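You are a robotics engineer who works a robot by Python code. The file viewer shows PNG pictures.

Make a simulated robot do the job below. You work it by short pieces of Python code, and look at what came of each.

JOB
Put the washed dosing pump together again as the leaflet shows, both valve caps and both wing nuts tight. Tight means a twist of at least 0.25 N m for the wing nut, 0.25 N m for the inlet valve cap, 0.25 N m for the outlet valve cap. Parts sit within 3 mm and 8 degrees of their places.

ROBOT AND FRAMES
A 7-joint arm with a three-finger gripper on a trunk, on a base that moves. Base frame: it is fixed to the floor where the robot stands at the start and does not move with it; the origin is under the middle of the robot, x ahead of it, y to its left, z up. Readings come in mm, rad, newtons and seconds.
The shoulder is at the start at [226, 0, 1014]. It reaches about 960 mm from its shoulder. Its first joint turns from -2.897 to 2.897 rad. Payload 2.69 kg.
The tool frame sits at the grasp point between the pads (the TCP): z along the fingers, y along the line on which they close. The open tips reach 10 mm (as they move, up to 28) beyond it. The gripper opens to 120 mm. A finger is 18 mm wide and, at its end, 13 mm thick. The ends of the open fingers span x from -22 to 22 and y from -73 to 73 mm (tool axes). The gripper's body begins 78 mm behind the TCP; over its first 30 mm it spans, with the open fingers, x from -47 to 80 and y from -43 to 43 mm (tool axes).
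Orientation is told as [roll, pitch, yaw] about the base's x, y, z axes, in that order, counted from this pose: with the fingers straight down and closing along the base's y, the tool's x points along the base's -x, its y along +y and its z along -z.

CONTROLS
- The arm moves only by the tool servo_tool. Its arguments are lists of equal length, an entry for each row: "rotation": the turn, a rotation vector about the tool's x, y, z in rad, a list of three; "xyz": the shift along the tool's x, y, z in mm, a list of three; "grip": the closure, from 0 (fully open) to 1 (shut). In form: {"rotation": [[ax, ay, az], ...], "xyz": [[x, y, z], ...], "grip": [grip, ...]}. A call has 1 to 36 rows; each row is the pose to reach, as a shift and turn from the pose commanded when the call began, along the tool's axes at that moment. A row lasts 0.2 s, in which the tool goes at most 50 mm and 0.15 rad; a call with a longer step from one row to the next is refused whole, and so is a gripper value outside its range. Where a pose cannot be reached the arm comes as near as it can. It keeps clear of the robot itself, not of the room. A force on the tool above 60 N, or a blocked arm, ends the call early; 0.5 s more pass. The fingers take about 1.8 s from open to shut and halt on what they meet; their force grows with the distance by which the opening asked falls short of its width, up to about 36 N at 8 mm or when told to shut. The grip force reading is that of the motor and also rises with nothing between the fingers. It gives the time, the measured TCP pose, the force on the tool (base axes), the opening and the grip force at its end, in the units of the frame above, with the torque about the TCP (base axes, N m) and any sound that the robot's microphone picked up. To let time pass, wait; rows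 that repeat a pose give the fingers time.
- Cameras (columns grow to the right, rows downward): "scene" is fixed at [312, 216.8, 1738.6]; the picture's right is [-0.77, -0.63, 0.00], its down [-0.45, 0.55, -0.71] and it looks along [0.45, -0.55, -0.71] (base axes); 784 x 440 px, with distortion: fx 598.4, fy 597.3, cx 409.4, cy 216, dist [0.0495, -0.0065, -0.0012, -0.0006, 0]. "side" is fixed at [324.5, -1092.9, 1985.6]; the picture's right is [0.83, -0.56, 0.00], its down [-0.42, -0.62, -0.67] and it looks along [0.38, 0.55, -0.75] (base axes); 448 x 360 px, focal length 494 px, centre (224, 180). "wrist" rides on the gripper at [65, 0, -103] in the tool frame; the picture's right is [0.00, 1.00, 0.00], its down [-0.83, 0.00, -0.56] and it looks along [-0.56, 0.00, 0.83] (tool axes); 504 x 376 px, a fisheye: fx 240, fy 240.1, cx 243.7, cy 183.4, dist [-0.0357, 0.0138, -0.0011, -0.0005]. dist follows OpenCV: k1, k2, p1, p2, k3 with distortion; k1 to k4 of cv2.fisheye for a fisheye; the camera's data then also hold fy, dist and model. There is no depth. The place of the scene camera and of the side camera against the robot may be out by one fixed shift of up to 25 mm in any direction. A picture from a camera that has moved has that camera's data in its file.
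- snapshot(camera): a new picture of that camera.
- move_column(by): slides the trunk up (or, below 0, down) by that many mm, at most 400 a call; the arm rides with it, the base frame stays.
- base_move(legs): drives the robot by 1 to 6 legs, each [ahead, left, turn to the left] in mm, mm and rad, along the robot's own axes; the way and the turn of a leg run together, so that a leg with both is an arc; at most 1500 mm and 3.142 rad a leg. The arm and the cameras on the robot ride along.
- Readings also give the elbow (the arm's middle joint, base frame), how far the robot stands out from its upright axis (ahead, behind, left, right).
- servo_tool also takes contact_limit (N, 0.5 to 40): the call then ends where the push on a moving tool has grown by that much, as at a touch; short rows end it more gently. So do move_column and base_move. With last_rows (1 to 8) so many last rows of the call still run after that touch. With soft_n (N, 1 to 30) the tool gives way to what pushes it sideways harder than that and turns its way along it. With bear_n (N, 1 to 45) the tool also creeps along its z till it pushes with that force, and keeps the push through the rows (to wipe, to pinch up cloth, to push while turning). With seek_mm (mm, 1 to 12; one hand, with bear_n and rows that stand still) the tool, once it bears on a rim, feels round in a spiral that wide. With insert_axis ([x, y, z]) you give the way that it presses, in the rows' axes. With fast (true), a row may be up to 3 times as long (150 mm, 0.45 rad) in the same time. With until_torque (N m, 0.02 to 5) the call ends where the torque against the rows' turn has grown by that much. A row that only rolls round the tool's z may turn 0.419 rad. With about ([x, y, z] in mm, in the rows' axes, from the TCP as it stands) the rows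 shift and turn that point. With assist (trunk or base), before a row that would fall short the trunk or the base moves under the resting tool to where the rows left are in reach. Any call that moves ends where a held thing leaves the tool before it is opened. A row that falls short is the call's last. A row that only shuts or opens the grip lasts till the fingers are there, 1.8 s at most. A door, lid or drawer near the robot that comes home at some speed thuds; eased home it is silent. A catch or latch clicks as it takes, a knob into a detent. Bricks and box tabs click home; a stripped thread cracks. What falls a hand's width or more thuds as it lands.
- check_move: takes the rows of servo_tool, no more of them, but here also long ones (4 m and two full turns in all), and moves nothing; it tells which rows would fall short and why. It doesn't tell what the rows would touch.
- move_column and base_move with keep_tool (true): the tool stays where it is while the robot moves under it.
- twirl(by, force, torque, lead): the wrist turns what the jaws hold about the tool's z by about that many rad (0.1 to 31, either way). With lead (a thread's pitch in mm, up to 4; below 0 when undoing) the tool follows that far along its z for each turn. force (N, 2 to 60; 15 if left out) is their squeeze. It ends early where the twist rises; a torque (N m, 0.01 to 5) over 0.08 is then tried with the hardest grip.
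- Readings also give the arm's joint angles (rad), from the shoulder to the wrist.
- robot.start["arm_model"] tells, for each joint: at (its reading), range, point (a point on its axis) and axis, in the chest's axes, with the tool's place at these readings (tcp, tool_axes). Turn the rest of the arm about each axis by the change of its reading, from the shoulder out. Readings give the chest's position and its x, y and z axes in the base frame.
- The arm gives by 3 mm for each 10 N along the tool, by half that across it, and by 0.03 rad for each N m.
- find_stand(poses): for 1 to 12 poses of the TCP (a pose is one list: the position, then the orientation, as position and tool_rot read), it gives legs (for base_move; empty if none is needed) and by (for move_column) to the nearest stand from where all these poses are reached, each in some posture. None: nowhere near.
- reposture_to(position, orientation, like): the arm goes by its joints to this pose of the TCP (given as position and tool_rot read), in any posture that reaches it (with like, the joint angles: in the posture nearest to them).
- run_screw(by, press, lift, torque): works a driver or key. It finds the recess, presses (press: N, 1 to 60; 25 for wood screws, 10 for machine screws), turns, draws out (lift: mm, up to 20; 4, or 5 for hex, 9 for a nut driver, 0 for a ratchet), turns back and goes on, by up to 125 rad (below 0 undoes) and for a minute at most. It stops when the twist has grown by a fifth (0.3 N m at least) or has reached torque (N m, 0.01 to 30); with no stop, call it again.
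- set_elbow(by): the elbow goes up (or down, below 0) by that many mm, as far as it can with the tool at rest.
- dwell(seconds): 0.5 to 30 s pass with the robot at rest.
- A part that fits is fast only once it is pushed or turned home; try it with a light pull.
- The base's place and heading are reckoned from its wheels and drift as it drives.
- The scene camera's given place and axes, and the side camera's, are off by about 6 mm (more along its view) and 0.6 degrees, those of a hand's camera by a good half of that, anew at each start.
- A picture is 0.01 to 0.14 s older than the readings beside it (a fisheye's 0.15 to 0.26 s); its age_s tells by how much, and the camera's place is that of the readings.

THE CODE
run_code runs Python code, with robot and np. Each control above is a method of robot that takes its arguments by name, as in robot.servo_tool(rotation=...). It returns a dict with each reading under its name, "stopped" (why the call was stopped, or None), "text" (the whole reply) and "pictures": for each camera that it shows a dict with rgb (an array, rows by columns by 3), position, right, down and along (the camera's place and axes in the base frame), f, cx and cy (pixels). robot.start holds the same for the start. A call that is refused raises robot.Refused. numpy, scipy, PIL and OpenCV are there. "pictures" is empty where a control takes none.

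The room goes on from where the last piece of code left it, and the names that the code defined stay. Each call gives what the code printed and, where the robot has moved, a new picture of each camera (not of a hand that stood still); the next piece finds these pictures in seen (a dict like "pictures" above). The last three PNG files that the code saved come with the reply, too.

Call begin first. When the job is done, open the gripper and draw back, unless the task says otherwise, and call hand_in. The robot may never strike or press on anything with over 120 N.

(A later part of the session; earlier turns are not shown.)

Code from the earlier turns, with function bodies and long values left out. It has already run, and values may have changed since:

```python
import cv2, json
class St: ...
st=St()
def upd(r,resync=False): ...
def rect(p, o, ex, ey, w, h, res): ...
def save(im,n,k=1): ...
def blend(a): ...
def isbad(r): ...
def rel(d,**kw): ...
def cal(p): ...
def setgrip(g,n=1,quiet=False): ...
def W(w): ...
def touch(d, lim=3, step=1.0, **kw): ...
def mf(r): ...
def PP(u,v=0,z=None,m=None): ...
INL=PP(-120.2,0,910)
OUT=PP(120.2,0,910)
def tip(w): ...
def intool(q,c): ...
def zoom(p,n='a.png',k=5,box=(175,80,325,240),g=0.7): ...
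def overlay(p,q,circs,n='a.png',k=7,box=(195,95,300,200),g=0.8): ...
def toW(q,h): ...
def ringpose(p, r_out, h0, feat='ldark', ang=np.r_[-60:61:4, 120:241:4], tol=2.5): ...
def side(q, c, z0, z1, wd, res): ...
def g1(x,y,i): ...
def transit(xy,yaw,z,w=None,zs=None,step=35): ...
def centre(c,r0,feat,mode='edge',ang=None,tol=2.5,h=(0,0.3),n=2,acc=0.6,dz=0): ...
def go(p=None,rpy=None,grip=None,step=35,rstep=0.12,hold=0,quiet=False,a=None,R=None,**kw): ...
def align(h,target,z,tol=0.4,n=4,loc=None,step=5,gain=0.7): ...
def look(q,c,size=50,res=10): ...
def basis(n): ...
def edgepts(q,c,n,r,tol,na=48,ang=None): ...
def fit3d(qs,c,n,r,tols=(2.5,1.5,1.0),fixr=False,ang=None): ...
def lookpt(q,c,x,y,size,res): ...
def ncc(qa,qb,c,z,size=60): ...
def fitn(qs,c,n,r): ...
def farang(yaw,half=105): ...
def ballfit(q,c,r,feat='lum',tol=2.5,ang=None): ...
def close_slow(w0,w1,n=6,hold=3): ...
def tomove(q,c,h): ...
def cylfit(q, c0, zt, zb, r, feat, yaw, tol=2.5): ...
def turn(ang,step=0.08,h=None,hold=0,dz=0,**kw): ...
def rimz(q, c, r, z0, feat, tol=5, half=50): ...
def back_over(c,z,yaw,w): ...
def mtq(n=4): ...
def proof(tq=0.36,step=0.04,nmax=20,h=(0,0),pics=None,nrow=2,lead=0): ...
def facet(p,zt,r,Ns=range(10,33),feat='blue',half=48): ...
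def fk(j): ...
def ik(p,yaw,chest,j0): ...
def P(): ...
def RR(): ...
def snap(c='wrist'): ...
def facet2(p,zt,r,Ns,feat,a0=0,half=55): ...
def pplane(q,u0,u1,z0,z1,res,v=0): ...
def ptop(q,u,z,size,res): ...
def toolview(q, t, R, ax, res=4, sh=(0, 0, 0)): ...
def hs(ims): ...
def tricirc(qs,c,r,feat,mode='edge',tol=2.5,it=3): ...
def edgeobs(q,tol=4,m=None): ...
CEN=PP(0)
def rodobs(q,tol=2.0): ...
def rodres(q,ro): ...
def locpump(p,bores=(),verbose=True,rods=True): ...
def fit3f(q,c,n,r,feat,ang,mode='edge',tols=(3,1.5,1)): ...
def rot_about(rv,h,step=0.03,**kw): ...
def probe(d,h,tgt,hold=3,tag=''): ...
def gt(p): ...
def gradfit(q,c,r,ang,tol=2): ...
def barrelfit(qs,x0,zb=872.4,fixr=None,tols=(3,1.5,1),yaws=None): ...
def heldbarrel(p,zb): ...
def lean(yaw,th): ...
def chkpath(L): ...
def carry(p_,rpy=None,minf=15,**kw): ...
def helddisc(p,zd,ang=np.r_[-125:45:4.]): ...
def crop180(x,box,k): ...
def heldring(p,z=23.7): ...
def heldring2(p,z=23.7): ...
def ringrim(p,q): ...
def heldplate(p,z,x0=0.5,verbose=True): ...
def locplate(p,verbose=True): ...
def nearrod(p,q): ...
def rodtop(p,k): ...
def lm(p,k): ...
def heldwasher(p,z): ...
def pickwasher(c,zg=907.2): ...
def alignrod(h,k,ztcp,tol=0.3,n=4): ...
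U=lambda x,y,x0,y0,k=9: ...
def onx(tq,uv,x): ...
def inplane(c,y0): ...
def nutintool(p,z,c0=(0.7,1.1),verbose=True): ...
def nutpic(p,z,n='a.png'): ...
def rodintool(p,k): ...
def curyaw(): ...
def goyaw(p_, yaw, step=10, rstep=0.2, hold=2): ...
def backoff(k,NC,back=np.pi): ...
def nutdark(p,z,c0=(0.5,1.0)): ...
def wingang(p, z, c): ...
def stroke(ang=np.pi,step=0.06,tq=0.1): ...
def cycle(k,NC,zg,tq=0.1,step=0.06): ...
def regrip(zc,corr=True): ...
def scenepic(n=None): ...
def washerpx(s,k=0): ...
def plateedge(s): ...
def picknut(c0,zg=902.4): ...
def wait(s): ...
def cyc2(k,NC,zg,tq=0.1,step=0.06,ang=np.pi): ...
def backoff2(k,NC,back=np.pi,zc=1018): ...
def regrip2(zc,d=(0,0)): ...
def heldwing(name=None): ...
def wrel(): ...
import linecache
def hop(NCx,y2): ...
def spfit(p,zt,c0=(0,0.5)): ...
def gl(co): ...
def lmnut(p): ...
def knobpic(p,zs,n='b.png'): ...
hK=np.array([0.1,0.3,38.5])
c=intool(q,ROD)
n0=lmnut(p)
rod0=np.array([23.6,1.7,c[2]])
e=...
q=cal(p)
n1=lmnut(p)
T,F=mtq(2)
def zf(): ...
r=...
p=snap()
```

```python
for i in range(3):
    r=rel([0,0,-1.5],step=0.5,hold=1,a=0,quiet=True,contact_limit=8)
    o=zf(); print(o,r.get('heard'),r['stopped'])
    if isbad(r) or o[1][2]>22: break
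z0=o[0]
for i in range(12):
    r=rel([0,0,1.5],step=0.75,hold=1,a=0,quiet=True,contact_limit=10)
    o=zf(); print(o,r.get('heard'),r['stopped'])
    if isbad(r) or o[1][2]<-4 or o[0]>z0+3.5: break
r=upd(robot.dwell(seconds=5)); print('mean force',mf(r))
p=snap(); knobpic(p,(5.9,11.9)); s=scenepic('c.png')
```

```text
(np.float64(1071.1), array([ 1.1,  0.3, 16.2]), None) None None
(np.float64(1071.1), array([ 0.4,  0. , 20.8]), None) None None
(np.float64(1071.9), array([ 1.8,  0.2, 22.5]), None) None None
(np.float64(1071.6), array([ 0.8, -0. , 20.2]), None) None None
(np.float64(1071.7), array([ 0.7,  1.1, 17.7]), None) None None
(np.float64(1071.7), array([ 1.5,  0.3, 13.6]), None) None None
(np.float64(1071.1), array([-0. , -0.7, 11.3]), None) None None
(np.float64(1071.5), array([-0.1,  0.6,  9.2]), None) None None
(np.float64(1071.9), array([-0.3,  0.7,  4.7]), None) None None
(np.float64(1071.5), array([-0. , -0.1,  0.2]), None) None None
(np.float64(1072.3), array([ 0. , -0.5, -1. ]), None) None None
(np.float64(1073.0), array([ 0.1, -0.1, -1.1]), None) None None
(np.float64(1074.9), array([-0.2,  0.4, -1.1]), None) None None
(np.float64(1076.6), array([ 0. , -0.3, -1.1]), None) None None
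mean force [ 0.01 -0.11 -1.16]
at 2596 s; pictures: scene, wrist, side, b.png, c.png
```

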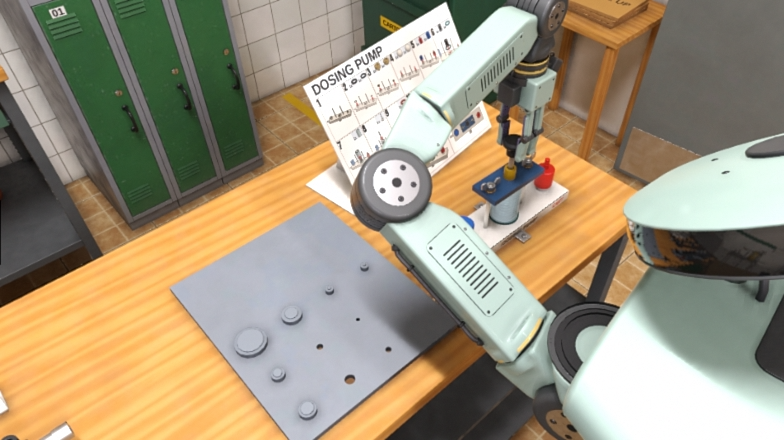

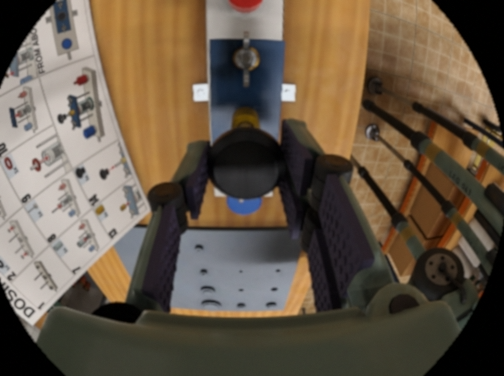

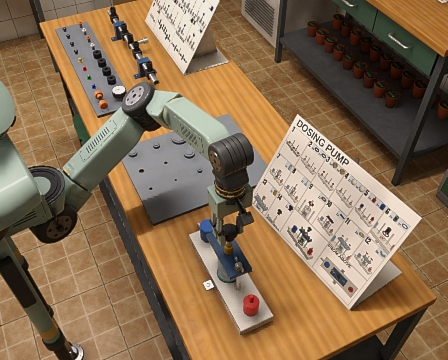

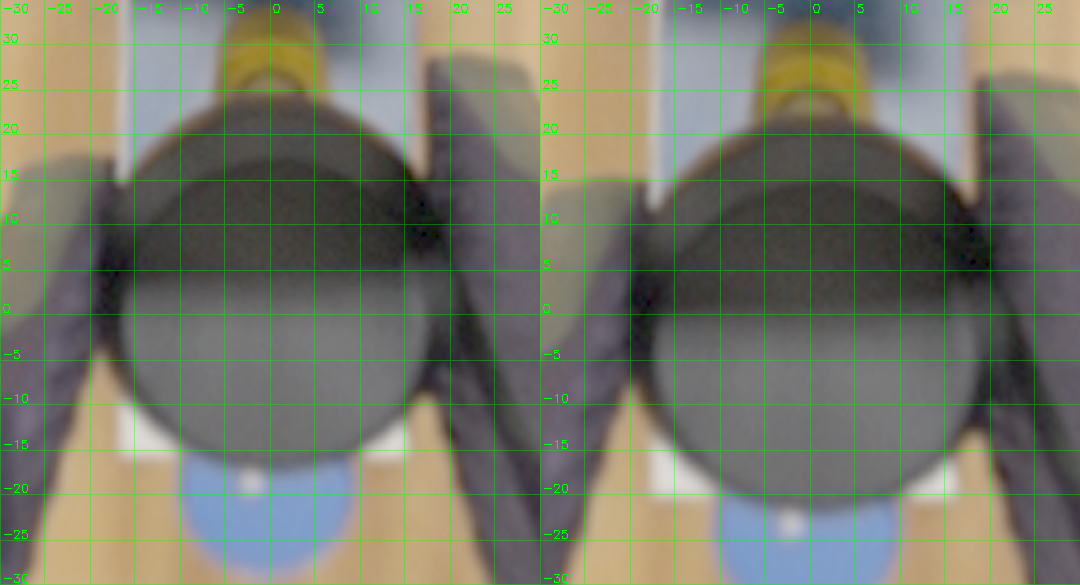

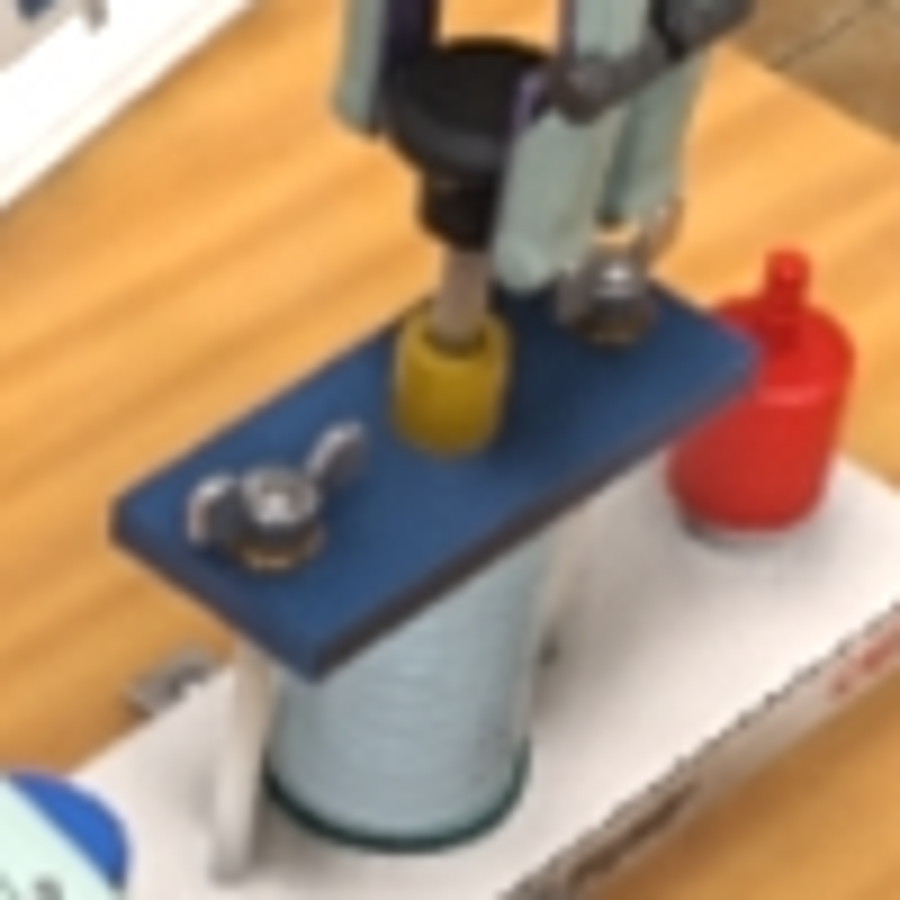

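```python
r=touch([0,0,-9],lim=3.5,step=0.6,hold=2); print(r['stopped']); o=zf(); print(o)
if o[1][2]<1:
    r=rel([0,0,-1],step=0.5,hold=1,a=0,quiet=True,contact_limit=5); print(zf())
setgrip(W(46),n=2,quiet=True); setgrip(W(56),n=3,quiet=True); blend(1)
p=snap(); knobpic(p,(5.9,11.9))
r=go(st.cp-RR()@np.array([70,0,0])+[0,0,18],step=10,hold=2,contact_limit=4); assert not isbad(r)
s=scenepic('c.png')
```

```text
t 2599.5 pos [725.4, -542.0, 1071.7] rot [-0.002, 0.0, 1.426] F [0.7, -0.8, 0.7] T [0.03, -0.02, 0.02] w 40.8 gf 34.8 j [-0.17, 2.06, 1.23, 1.65, 1.04, 1.83, 0.08] stopped in row 15: the force on the tool changed by as much as was asked; the commanded pose now lies on the row's line, as far along as the tool got
stopped in row 15: the force on the tool changed by as much as was asked; the commanded pose now lies on the row's line, as far along as the tool got
(np.float64(1072.0), array([0.2, 0. , 0. ]), None)
(np.float64(1071.7), array([ 0.9, -0.1,  2.6]), None)
 t 2606.8 pos [734.5, -474.4, 1088.5] rot [-0.004, 0.003, 1.427] F [-0.3, 0.0, 1.0] T [0.0, 0.0, -0.01] w 56.3 gf 0.1 j [-0.36, 2.04, 1.11, 1.74, 1.0, 1.88, 0.13] mean force: [-0.16, 0.1, -0.19]
at 2607 s; pictures: scene, wrist, side, b.png, c.png
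```

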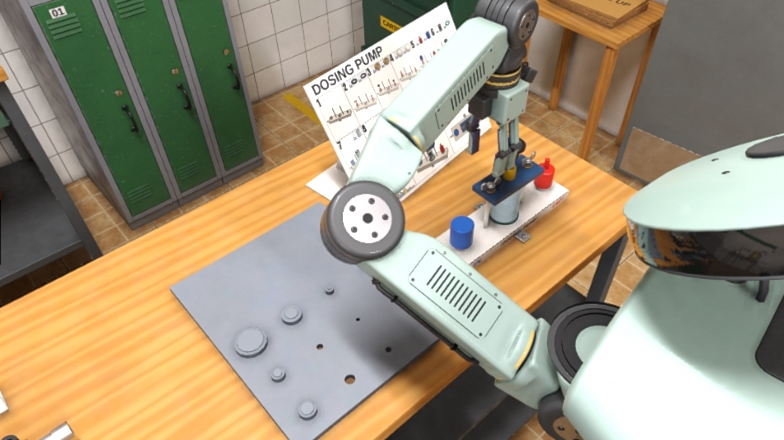

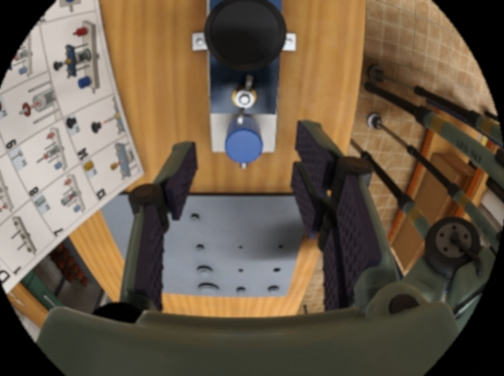

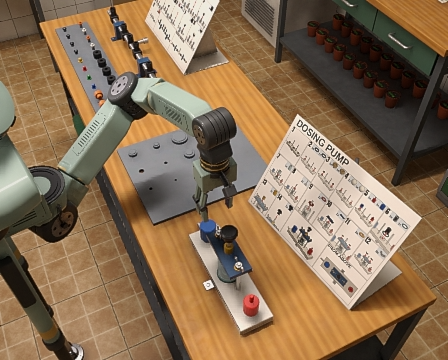

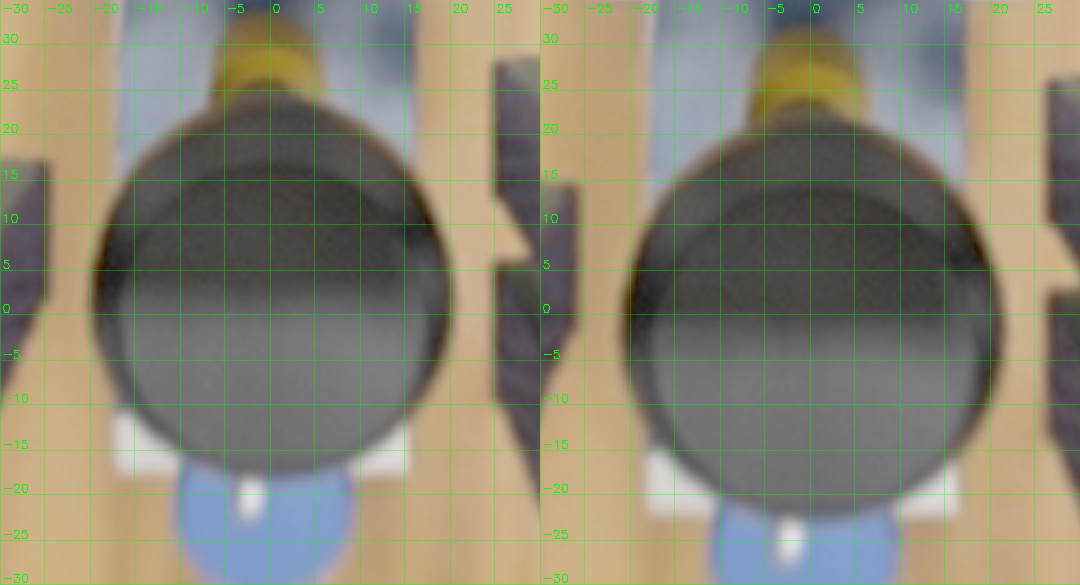

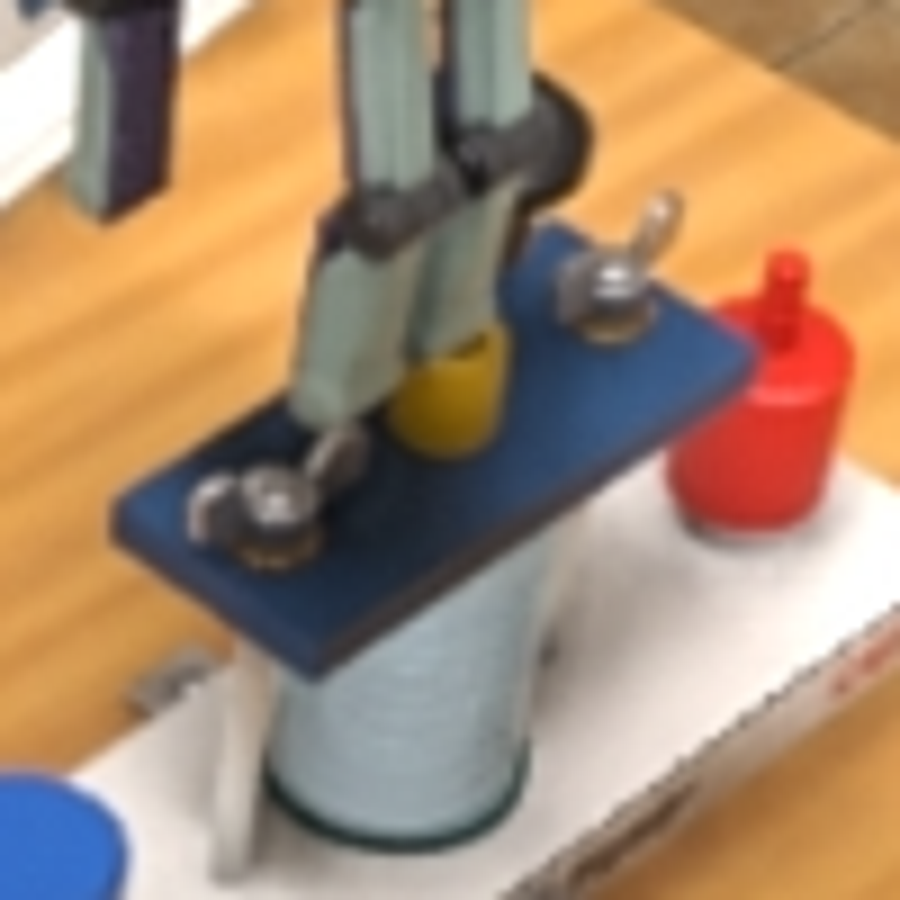

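```python
print(INL,OUT,CEN,np.linalg.norm((INL-CEN)[:2]),np.linalg.norm((OUT-CEN)[:2]))
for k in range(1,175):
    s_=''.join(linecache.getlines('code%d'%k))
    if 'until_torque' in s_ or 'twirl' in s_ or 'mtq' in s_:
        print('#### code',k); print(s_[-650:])
```

```text
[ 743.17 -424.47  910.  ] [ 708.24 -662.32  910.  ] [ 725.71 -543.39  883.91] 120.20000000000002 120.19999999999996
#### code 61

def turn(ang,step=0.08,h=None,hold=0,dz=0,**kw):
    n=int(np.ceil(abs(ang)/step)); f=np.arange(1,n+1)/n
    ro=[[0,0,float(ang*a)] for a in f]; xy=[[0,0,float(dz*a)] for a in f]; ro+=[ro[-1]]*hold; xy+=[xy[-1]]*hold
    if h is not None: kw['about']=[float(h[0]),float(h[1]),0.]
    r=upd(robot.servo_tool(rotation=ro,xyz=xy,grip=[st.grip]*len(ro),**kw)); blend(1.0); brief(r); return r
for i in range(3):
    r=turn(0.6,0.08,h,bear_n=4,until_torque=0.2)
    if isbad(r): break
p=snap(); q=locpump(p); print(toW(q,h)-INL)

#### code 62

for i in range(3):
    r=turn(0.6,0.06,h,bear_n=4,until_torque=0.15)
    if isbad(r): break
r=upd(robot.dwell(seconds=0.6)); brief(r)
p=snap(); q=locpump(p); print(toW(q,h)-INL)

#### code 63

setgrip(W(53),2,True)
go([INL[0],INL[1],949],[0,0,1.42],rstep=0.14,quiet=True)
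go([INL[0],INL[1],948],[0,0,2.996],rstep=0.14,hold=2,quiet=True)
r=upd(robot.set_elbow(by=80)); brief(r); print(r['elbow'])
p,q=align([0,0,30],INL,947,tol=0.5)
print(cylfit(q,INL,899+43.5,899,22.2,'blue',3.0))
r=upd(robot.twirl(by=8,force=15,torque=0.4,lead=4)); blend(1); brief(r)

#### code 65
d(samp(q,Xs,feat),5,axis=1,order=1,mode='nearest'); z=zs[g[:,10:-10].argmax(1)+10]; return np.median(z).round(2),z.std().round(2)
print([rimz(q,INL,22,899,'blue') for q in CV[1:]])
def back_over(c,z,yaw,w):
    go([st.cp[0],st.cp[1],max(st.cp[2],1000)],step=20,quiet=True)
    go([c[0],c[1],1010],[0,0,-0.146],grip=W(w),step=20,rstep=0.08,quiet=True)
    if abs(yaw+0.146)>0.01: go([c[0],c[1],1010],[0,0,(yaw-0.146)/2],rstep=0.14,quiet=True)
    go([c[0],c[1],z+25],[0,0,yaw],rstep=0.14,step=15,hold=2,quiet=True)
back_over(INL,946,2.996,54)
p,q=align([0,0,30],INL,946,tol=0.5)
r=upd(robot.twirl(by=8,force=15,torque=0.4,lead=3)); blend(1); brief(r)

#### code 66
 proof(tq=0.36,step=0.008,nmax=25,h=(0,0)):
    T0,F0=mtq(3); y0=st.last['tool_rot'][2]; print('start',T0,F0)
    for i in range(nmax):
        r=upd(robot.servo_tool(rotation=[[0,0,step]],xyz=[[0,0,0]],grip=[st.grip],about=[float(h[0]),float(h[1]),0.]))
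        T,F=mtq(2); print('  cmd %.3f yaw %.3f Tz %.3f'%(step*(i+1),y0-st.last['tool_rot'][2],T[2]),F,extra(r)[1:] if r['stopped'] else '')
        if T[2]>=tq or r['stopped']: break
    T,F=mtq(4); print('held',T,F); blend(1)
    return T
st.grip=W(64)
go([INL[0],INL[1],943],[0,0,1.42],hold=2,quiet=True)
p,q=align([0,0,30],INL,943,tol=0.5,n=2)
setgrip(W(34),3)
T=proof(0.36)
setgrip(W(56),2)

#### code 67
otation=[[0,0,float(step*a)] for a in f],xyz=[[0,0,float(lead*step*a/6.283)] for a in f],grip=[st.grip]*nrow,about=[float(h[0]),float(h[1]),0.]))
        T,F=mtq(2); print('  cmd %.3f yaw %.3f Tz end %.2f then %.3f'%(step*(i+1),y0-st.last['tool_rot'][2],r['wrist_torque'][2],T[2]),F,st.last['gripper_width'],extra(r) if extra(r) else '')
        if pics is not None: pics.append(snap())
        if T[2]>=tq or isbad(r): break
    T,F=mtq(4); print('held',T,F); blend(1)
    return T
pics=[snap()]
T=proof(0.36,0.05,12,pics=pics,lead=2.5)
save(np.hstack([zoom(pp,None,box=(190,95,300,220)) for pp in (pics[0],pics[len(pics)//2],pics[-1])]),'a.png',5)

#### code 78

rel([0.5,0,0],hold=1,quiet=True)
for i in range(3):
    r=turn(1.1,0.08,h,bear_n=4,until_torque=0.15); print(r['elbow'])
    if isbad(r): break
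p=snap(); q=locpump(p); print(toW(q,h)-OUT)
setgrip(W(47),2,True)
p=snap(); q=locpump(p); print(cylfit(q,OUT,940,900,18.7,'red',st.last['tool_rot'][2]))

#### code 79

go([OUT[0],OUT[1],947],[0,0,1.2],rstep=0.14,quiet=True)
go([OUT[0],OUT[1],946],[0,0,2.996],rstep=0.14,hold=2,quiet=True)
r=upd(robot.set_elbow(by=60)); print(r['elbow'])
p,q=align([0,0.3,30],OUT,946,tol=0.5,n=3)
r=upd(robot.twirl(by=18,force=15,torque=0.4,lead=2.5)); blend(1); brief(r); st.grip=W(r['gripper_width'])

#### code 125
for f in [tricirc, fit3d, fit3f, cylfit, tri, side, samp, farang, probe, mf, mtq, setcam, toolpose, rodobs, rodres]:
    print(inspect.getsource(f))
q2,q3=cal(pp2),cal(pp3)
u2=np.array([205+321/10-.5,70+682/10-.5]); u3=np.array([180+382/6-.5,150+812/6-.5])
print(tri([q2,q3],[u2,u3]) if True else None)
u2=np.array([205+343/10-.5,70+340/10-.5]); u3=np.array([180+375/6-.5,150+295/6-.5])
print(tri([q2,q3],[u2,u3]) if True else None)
at 2607 s; pictures: none, as the robot has not moved
```

```python
r=go([790,-400,1080],[0,0,1.425],step=20,hold=2); assert not isbad(r)
s=scenepic('c.png')
r=go([770,-370,1010],[0,0,1.425],step=20,hold=1,quiet=True); assert not isbad(r)
print(PP(0,100,1000),PP(0,-100,1000))
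sc=snap('scene'); sd=snap('side')
save(np.hstack([cv2.resize(sc['rgb'][125:280,420:580],None,fx=5,fy=5,interpolation=cv2.INTER_CUBIC),cv2.resize(sd['rgb'][200:355,165:305],None,fx=5,fy=5,interpolation=cv2.INTER_CUBIC)]),'a.png')
save(cv2.resize(sc['rgb'][110:200,380:490],None,fx=8,fy=8,interpolation=cv2.INTER_CUBIC),'b.png')
print(plateedge(sc))
```

```text
t 2608.3 pos [790.4, -401.3, 1079.6] rot [0.005, -0.001, 1.428] F [-0.1, -0.3, 0.2] T [0.0, 0.0, -0.04] w 56.3 gf 0.0 j [-0.52, 1.96, 1.09, 1.73, 1.07, 1.94, 0.32] mean force: [0.21, 0.82, 0.08]
[ 824.65 -557.92 1000.  ] [ 626.77 -528.86 1000.  ]
[194.15 196.   198.3  181.3  177.4  173.6 ]
at 2610 s; pictures: scene, wrist, side, c.png, a.png, b.png
```

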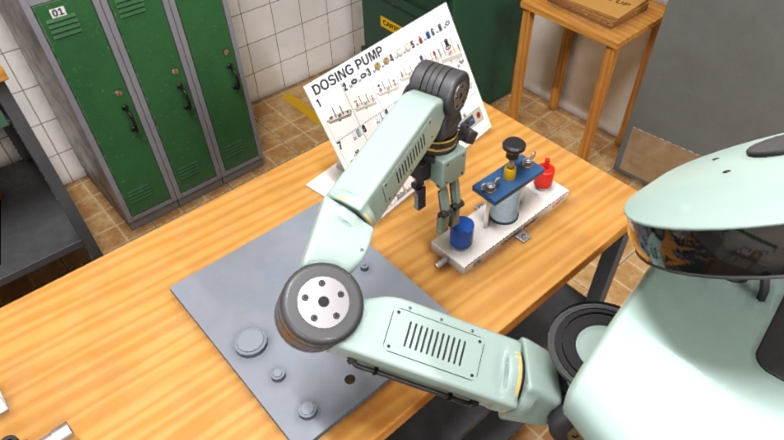

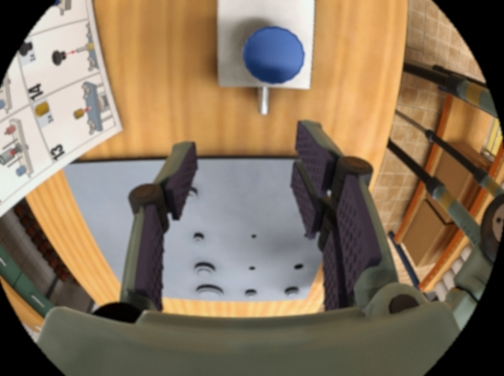

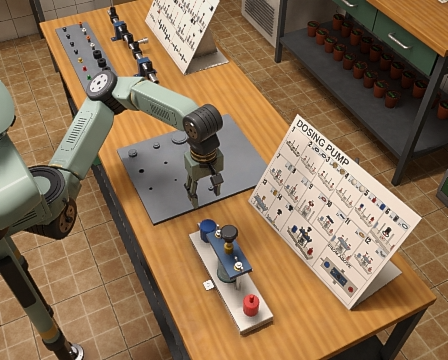

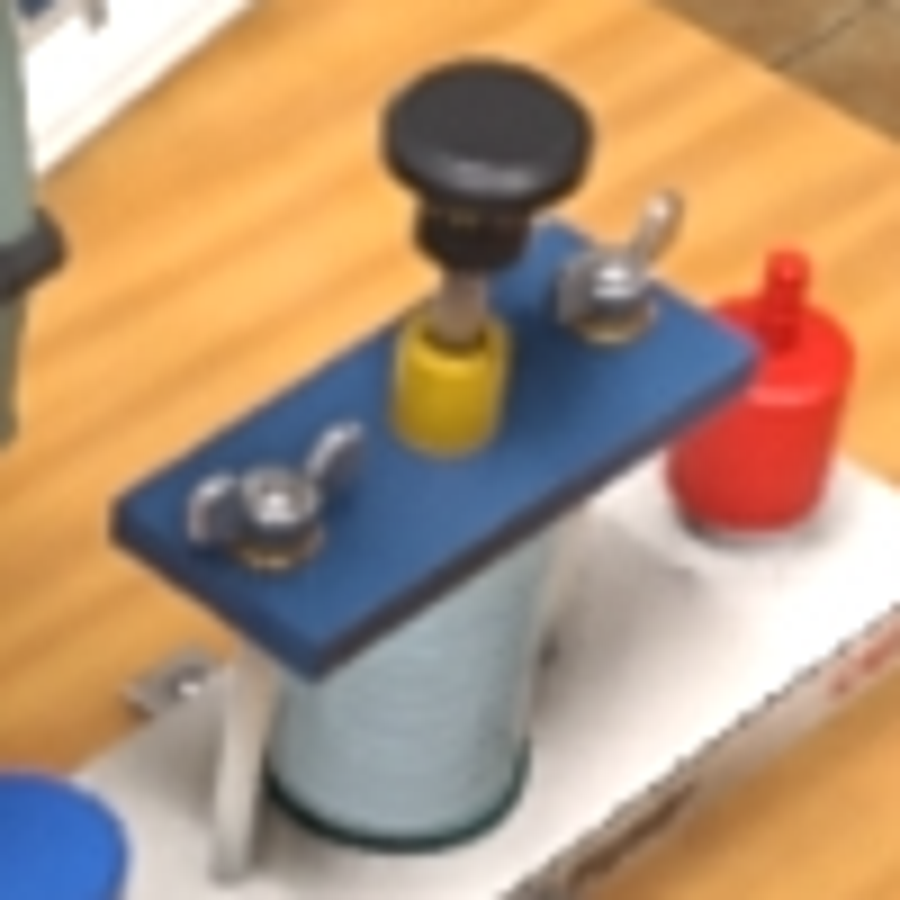

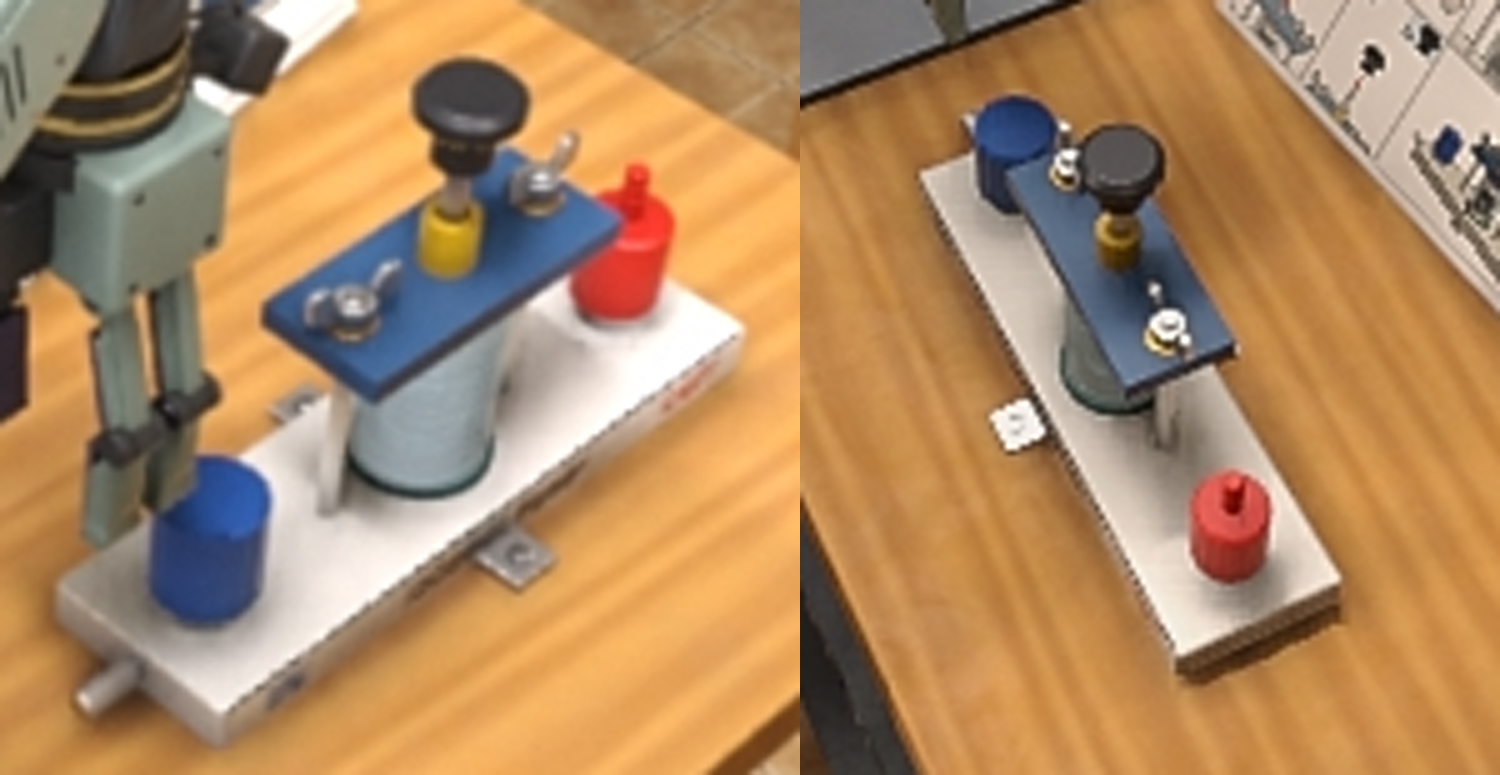

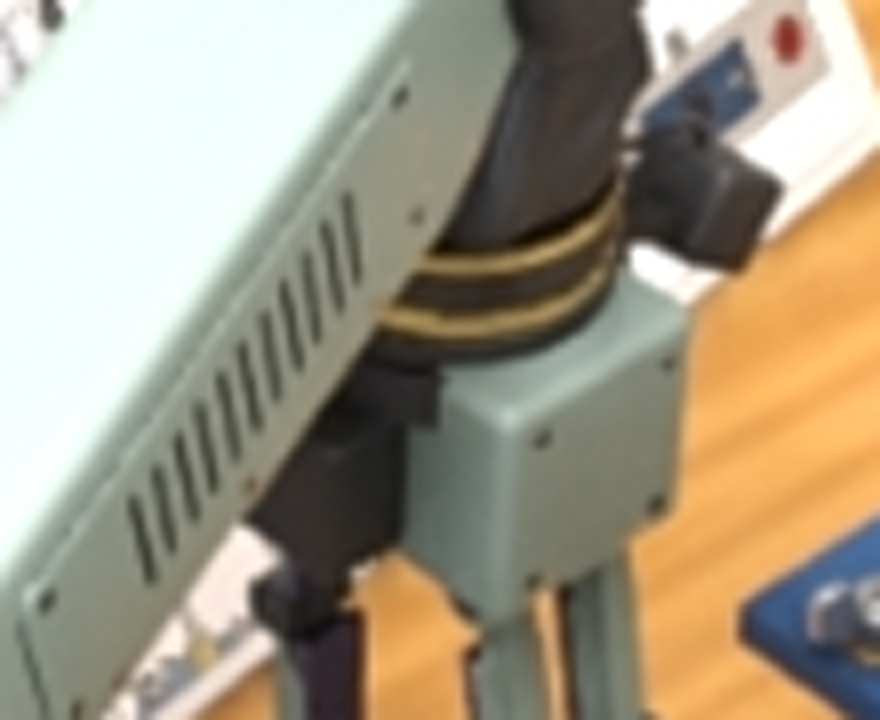

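```python
r=go([800,-360,1075],[0,0,0.0],step=20,hold=1,quiet=True); assert not isbad(r)
r=go([850,-545,1050],[0,0,0.0],step=20,hold=3,contact_limit=5); assert not isbad(r)
p=snap(); q=cal(p); save(p['rgb'],'a.png',2)
# leaflet plane: bottom edge near x=919 on the table, top near (1046,1145)
ey=np.array([-127.,0,-274]); ey/=np.linalg.norm(ey)
o=np.array([919,-470,871.])-ey*110
save(rect(q,o,[0,-1,0],ey,260,110,5.5),'b.png')
```

```text
t 2620.9 pos [849.9, -545.8, 1050.4] rot [0.002, 0.004, -0.002] F [-0.4, -0.3, -0.9] T [-0.04, 0.01, 0.01] w 56.3 gf 0.0 j [-0.08, 1.98, 1.36, 1.3, 1.21, 1.87, 1.83] mean force: [0.07, -0.1, 0.41]
at 2621 s; pictures: scene, wrist, side, a.png, b.png
```

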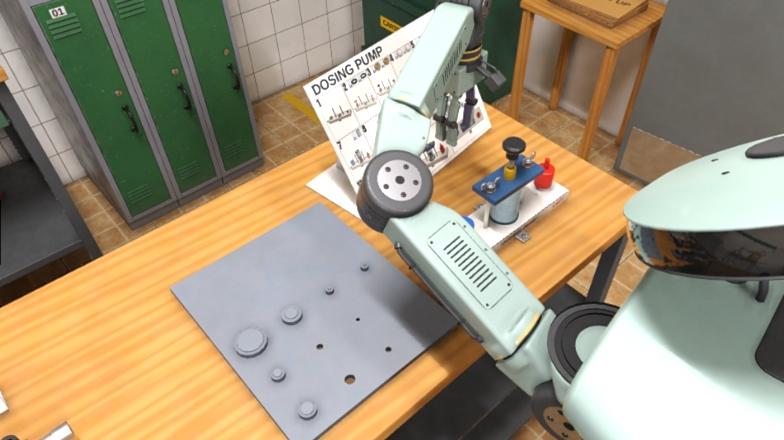

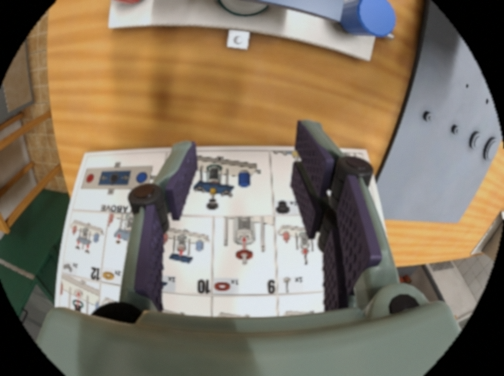

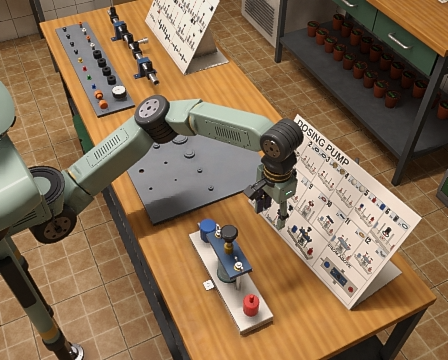

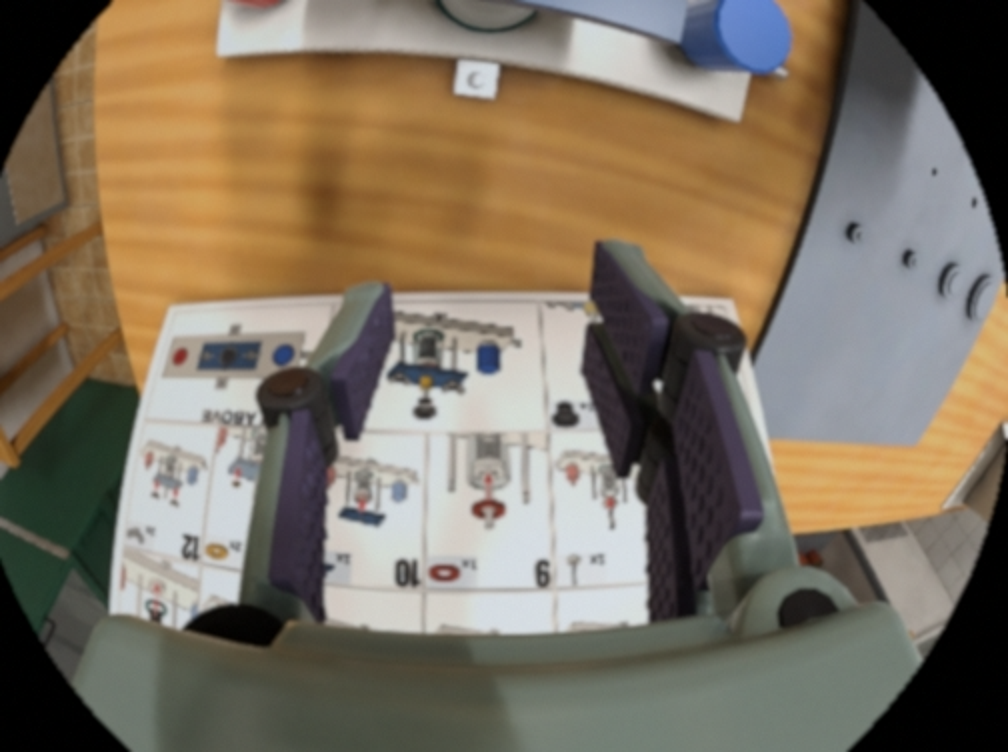

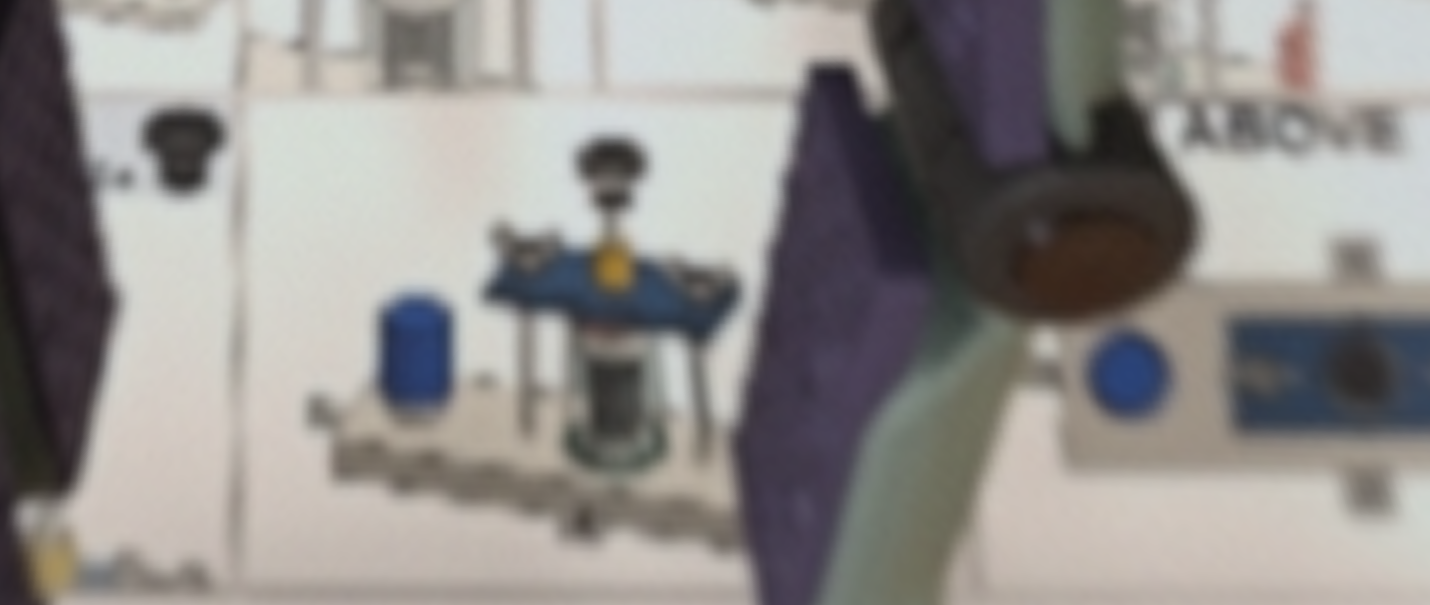

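```python
r=go([830,-400,1070],step=20,quiet=True); assert not isbad(r)
r=go([780,-170,1070],step=25,hold=1,quiet=True); assert not isbad(r)
r=setgrip(0.0,n=3)
r=upd(robot.dwell(seconds=3)); print(r.get('heard'))
sc=snap('scene'); print(plateedge(sc))
save(cv2.resize(sc['rgb'][125:280,420:580],None,fx=6,fy=6,interpolation=cv2.INTER_CUBIC),'a.png')
s0=robot.start['pictures']['scene']['rgb']
save(np.vstack([s0,sc['rgb']]),'b.png')
```

```text
t 2627.0 pos [779.1, -171.1, 1071.3] rot [0.0, 0.001, 0.0] F [-0.1, -0.5, -0.5] T [0.03, 0.01, -0.01] w 119.6 gf 0.0 j [-1.2, 1.96, 1.03, 1.9, 1.0, 1.91, 2.24] mean force: [0.12, 0.03, -0.14]
None
[194.2  196.05 198.3  181.25 177.4  173.55]
at 2630 s; pictures: scene, wrist, side, a.png, b.png
```

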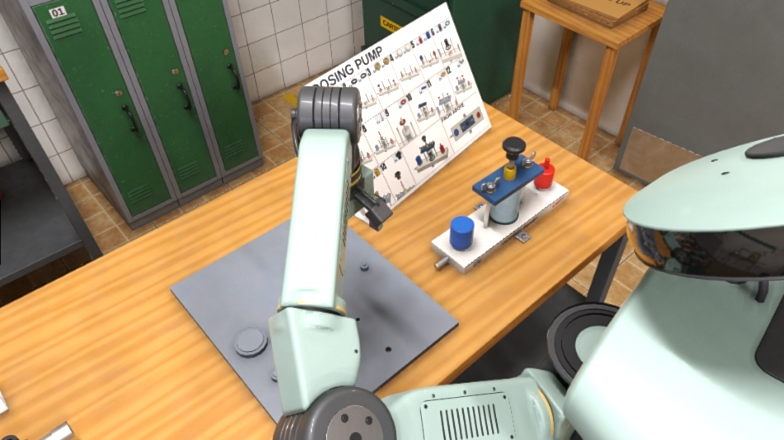

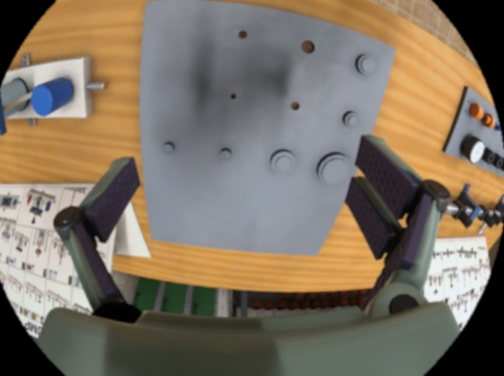

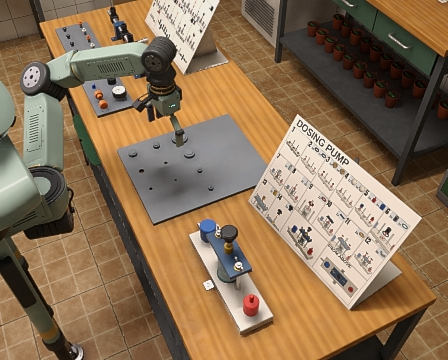

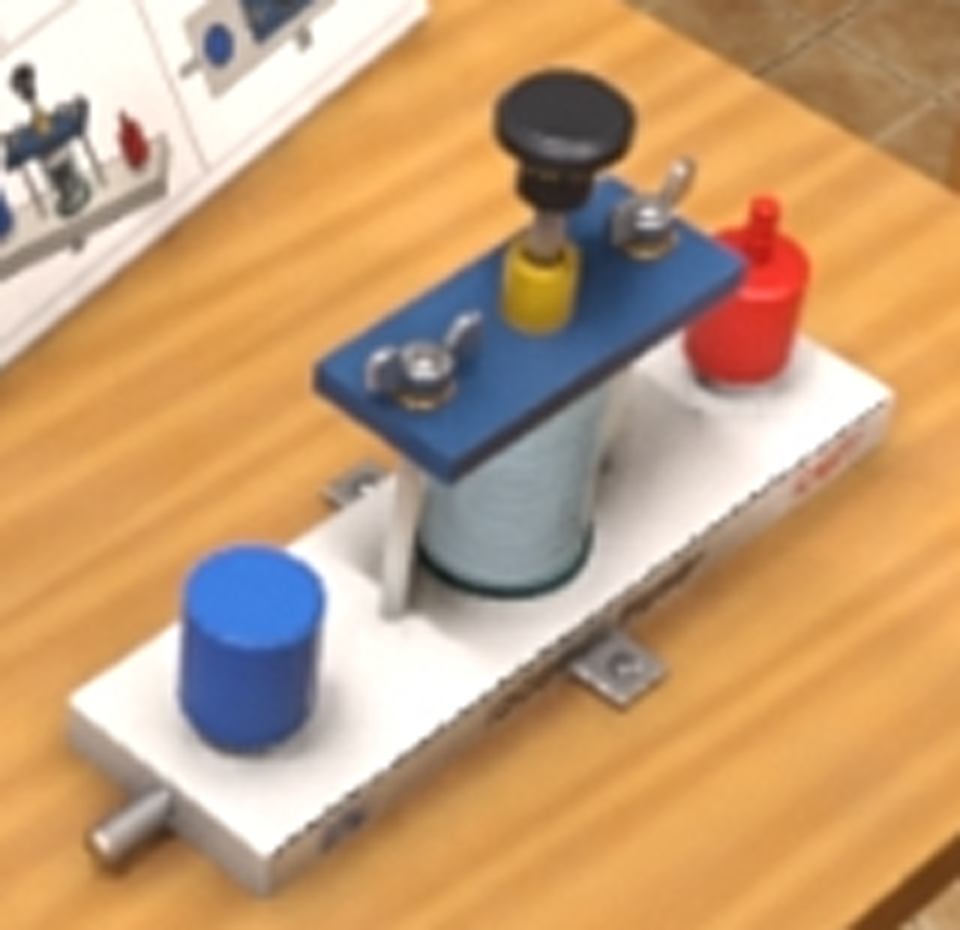

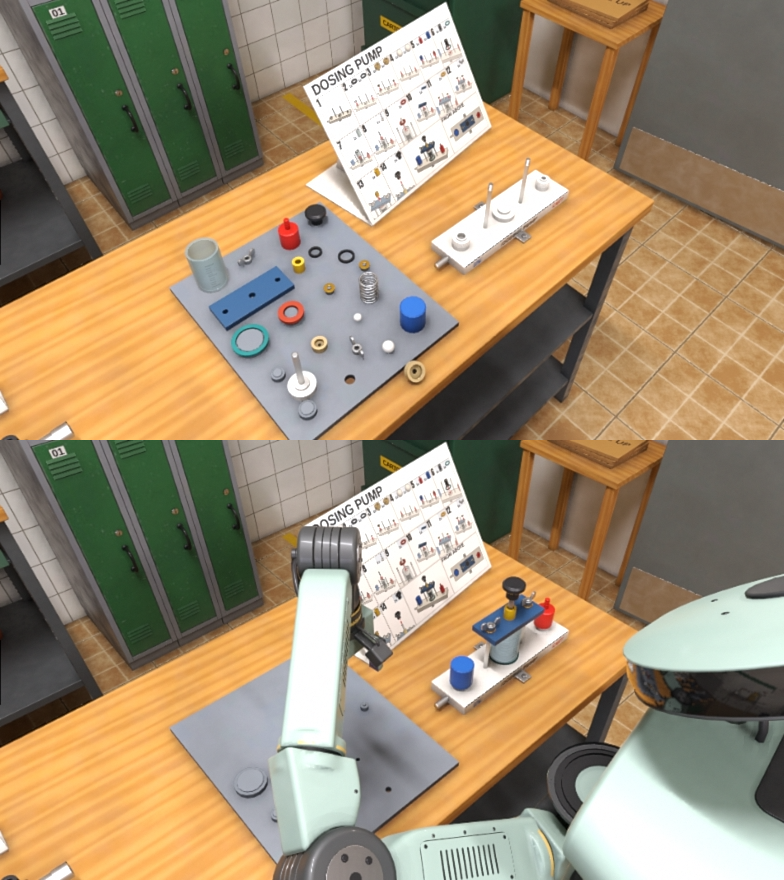

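Request:
hand_in()

```text
Handed in.
```

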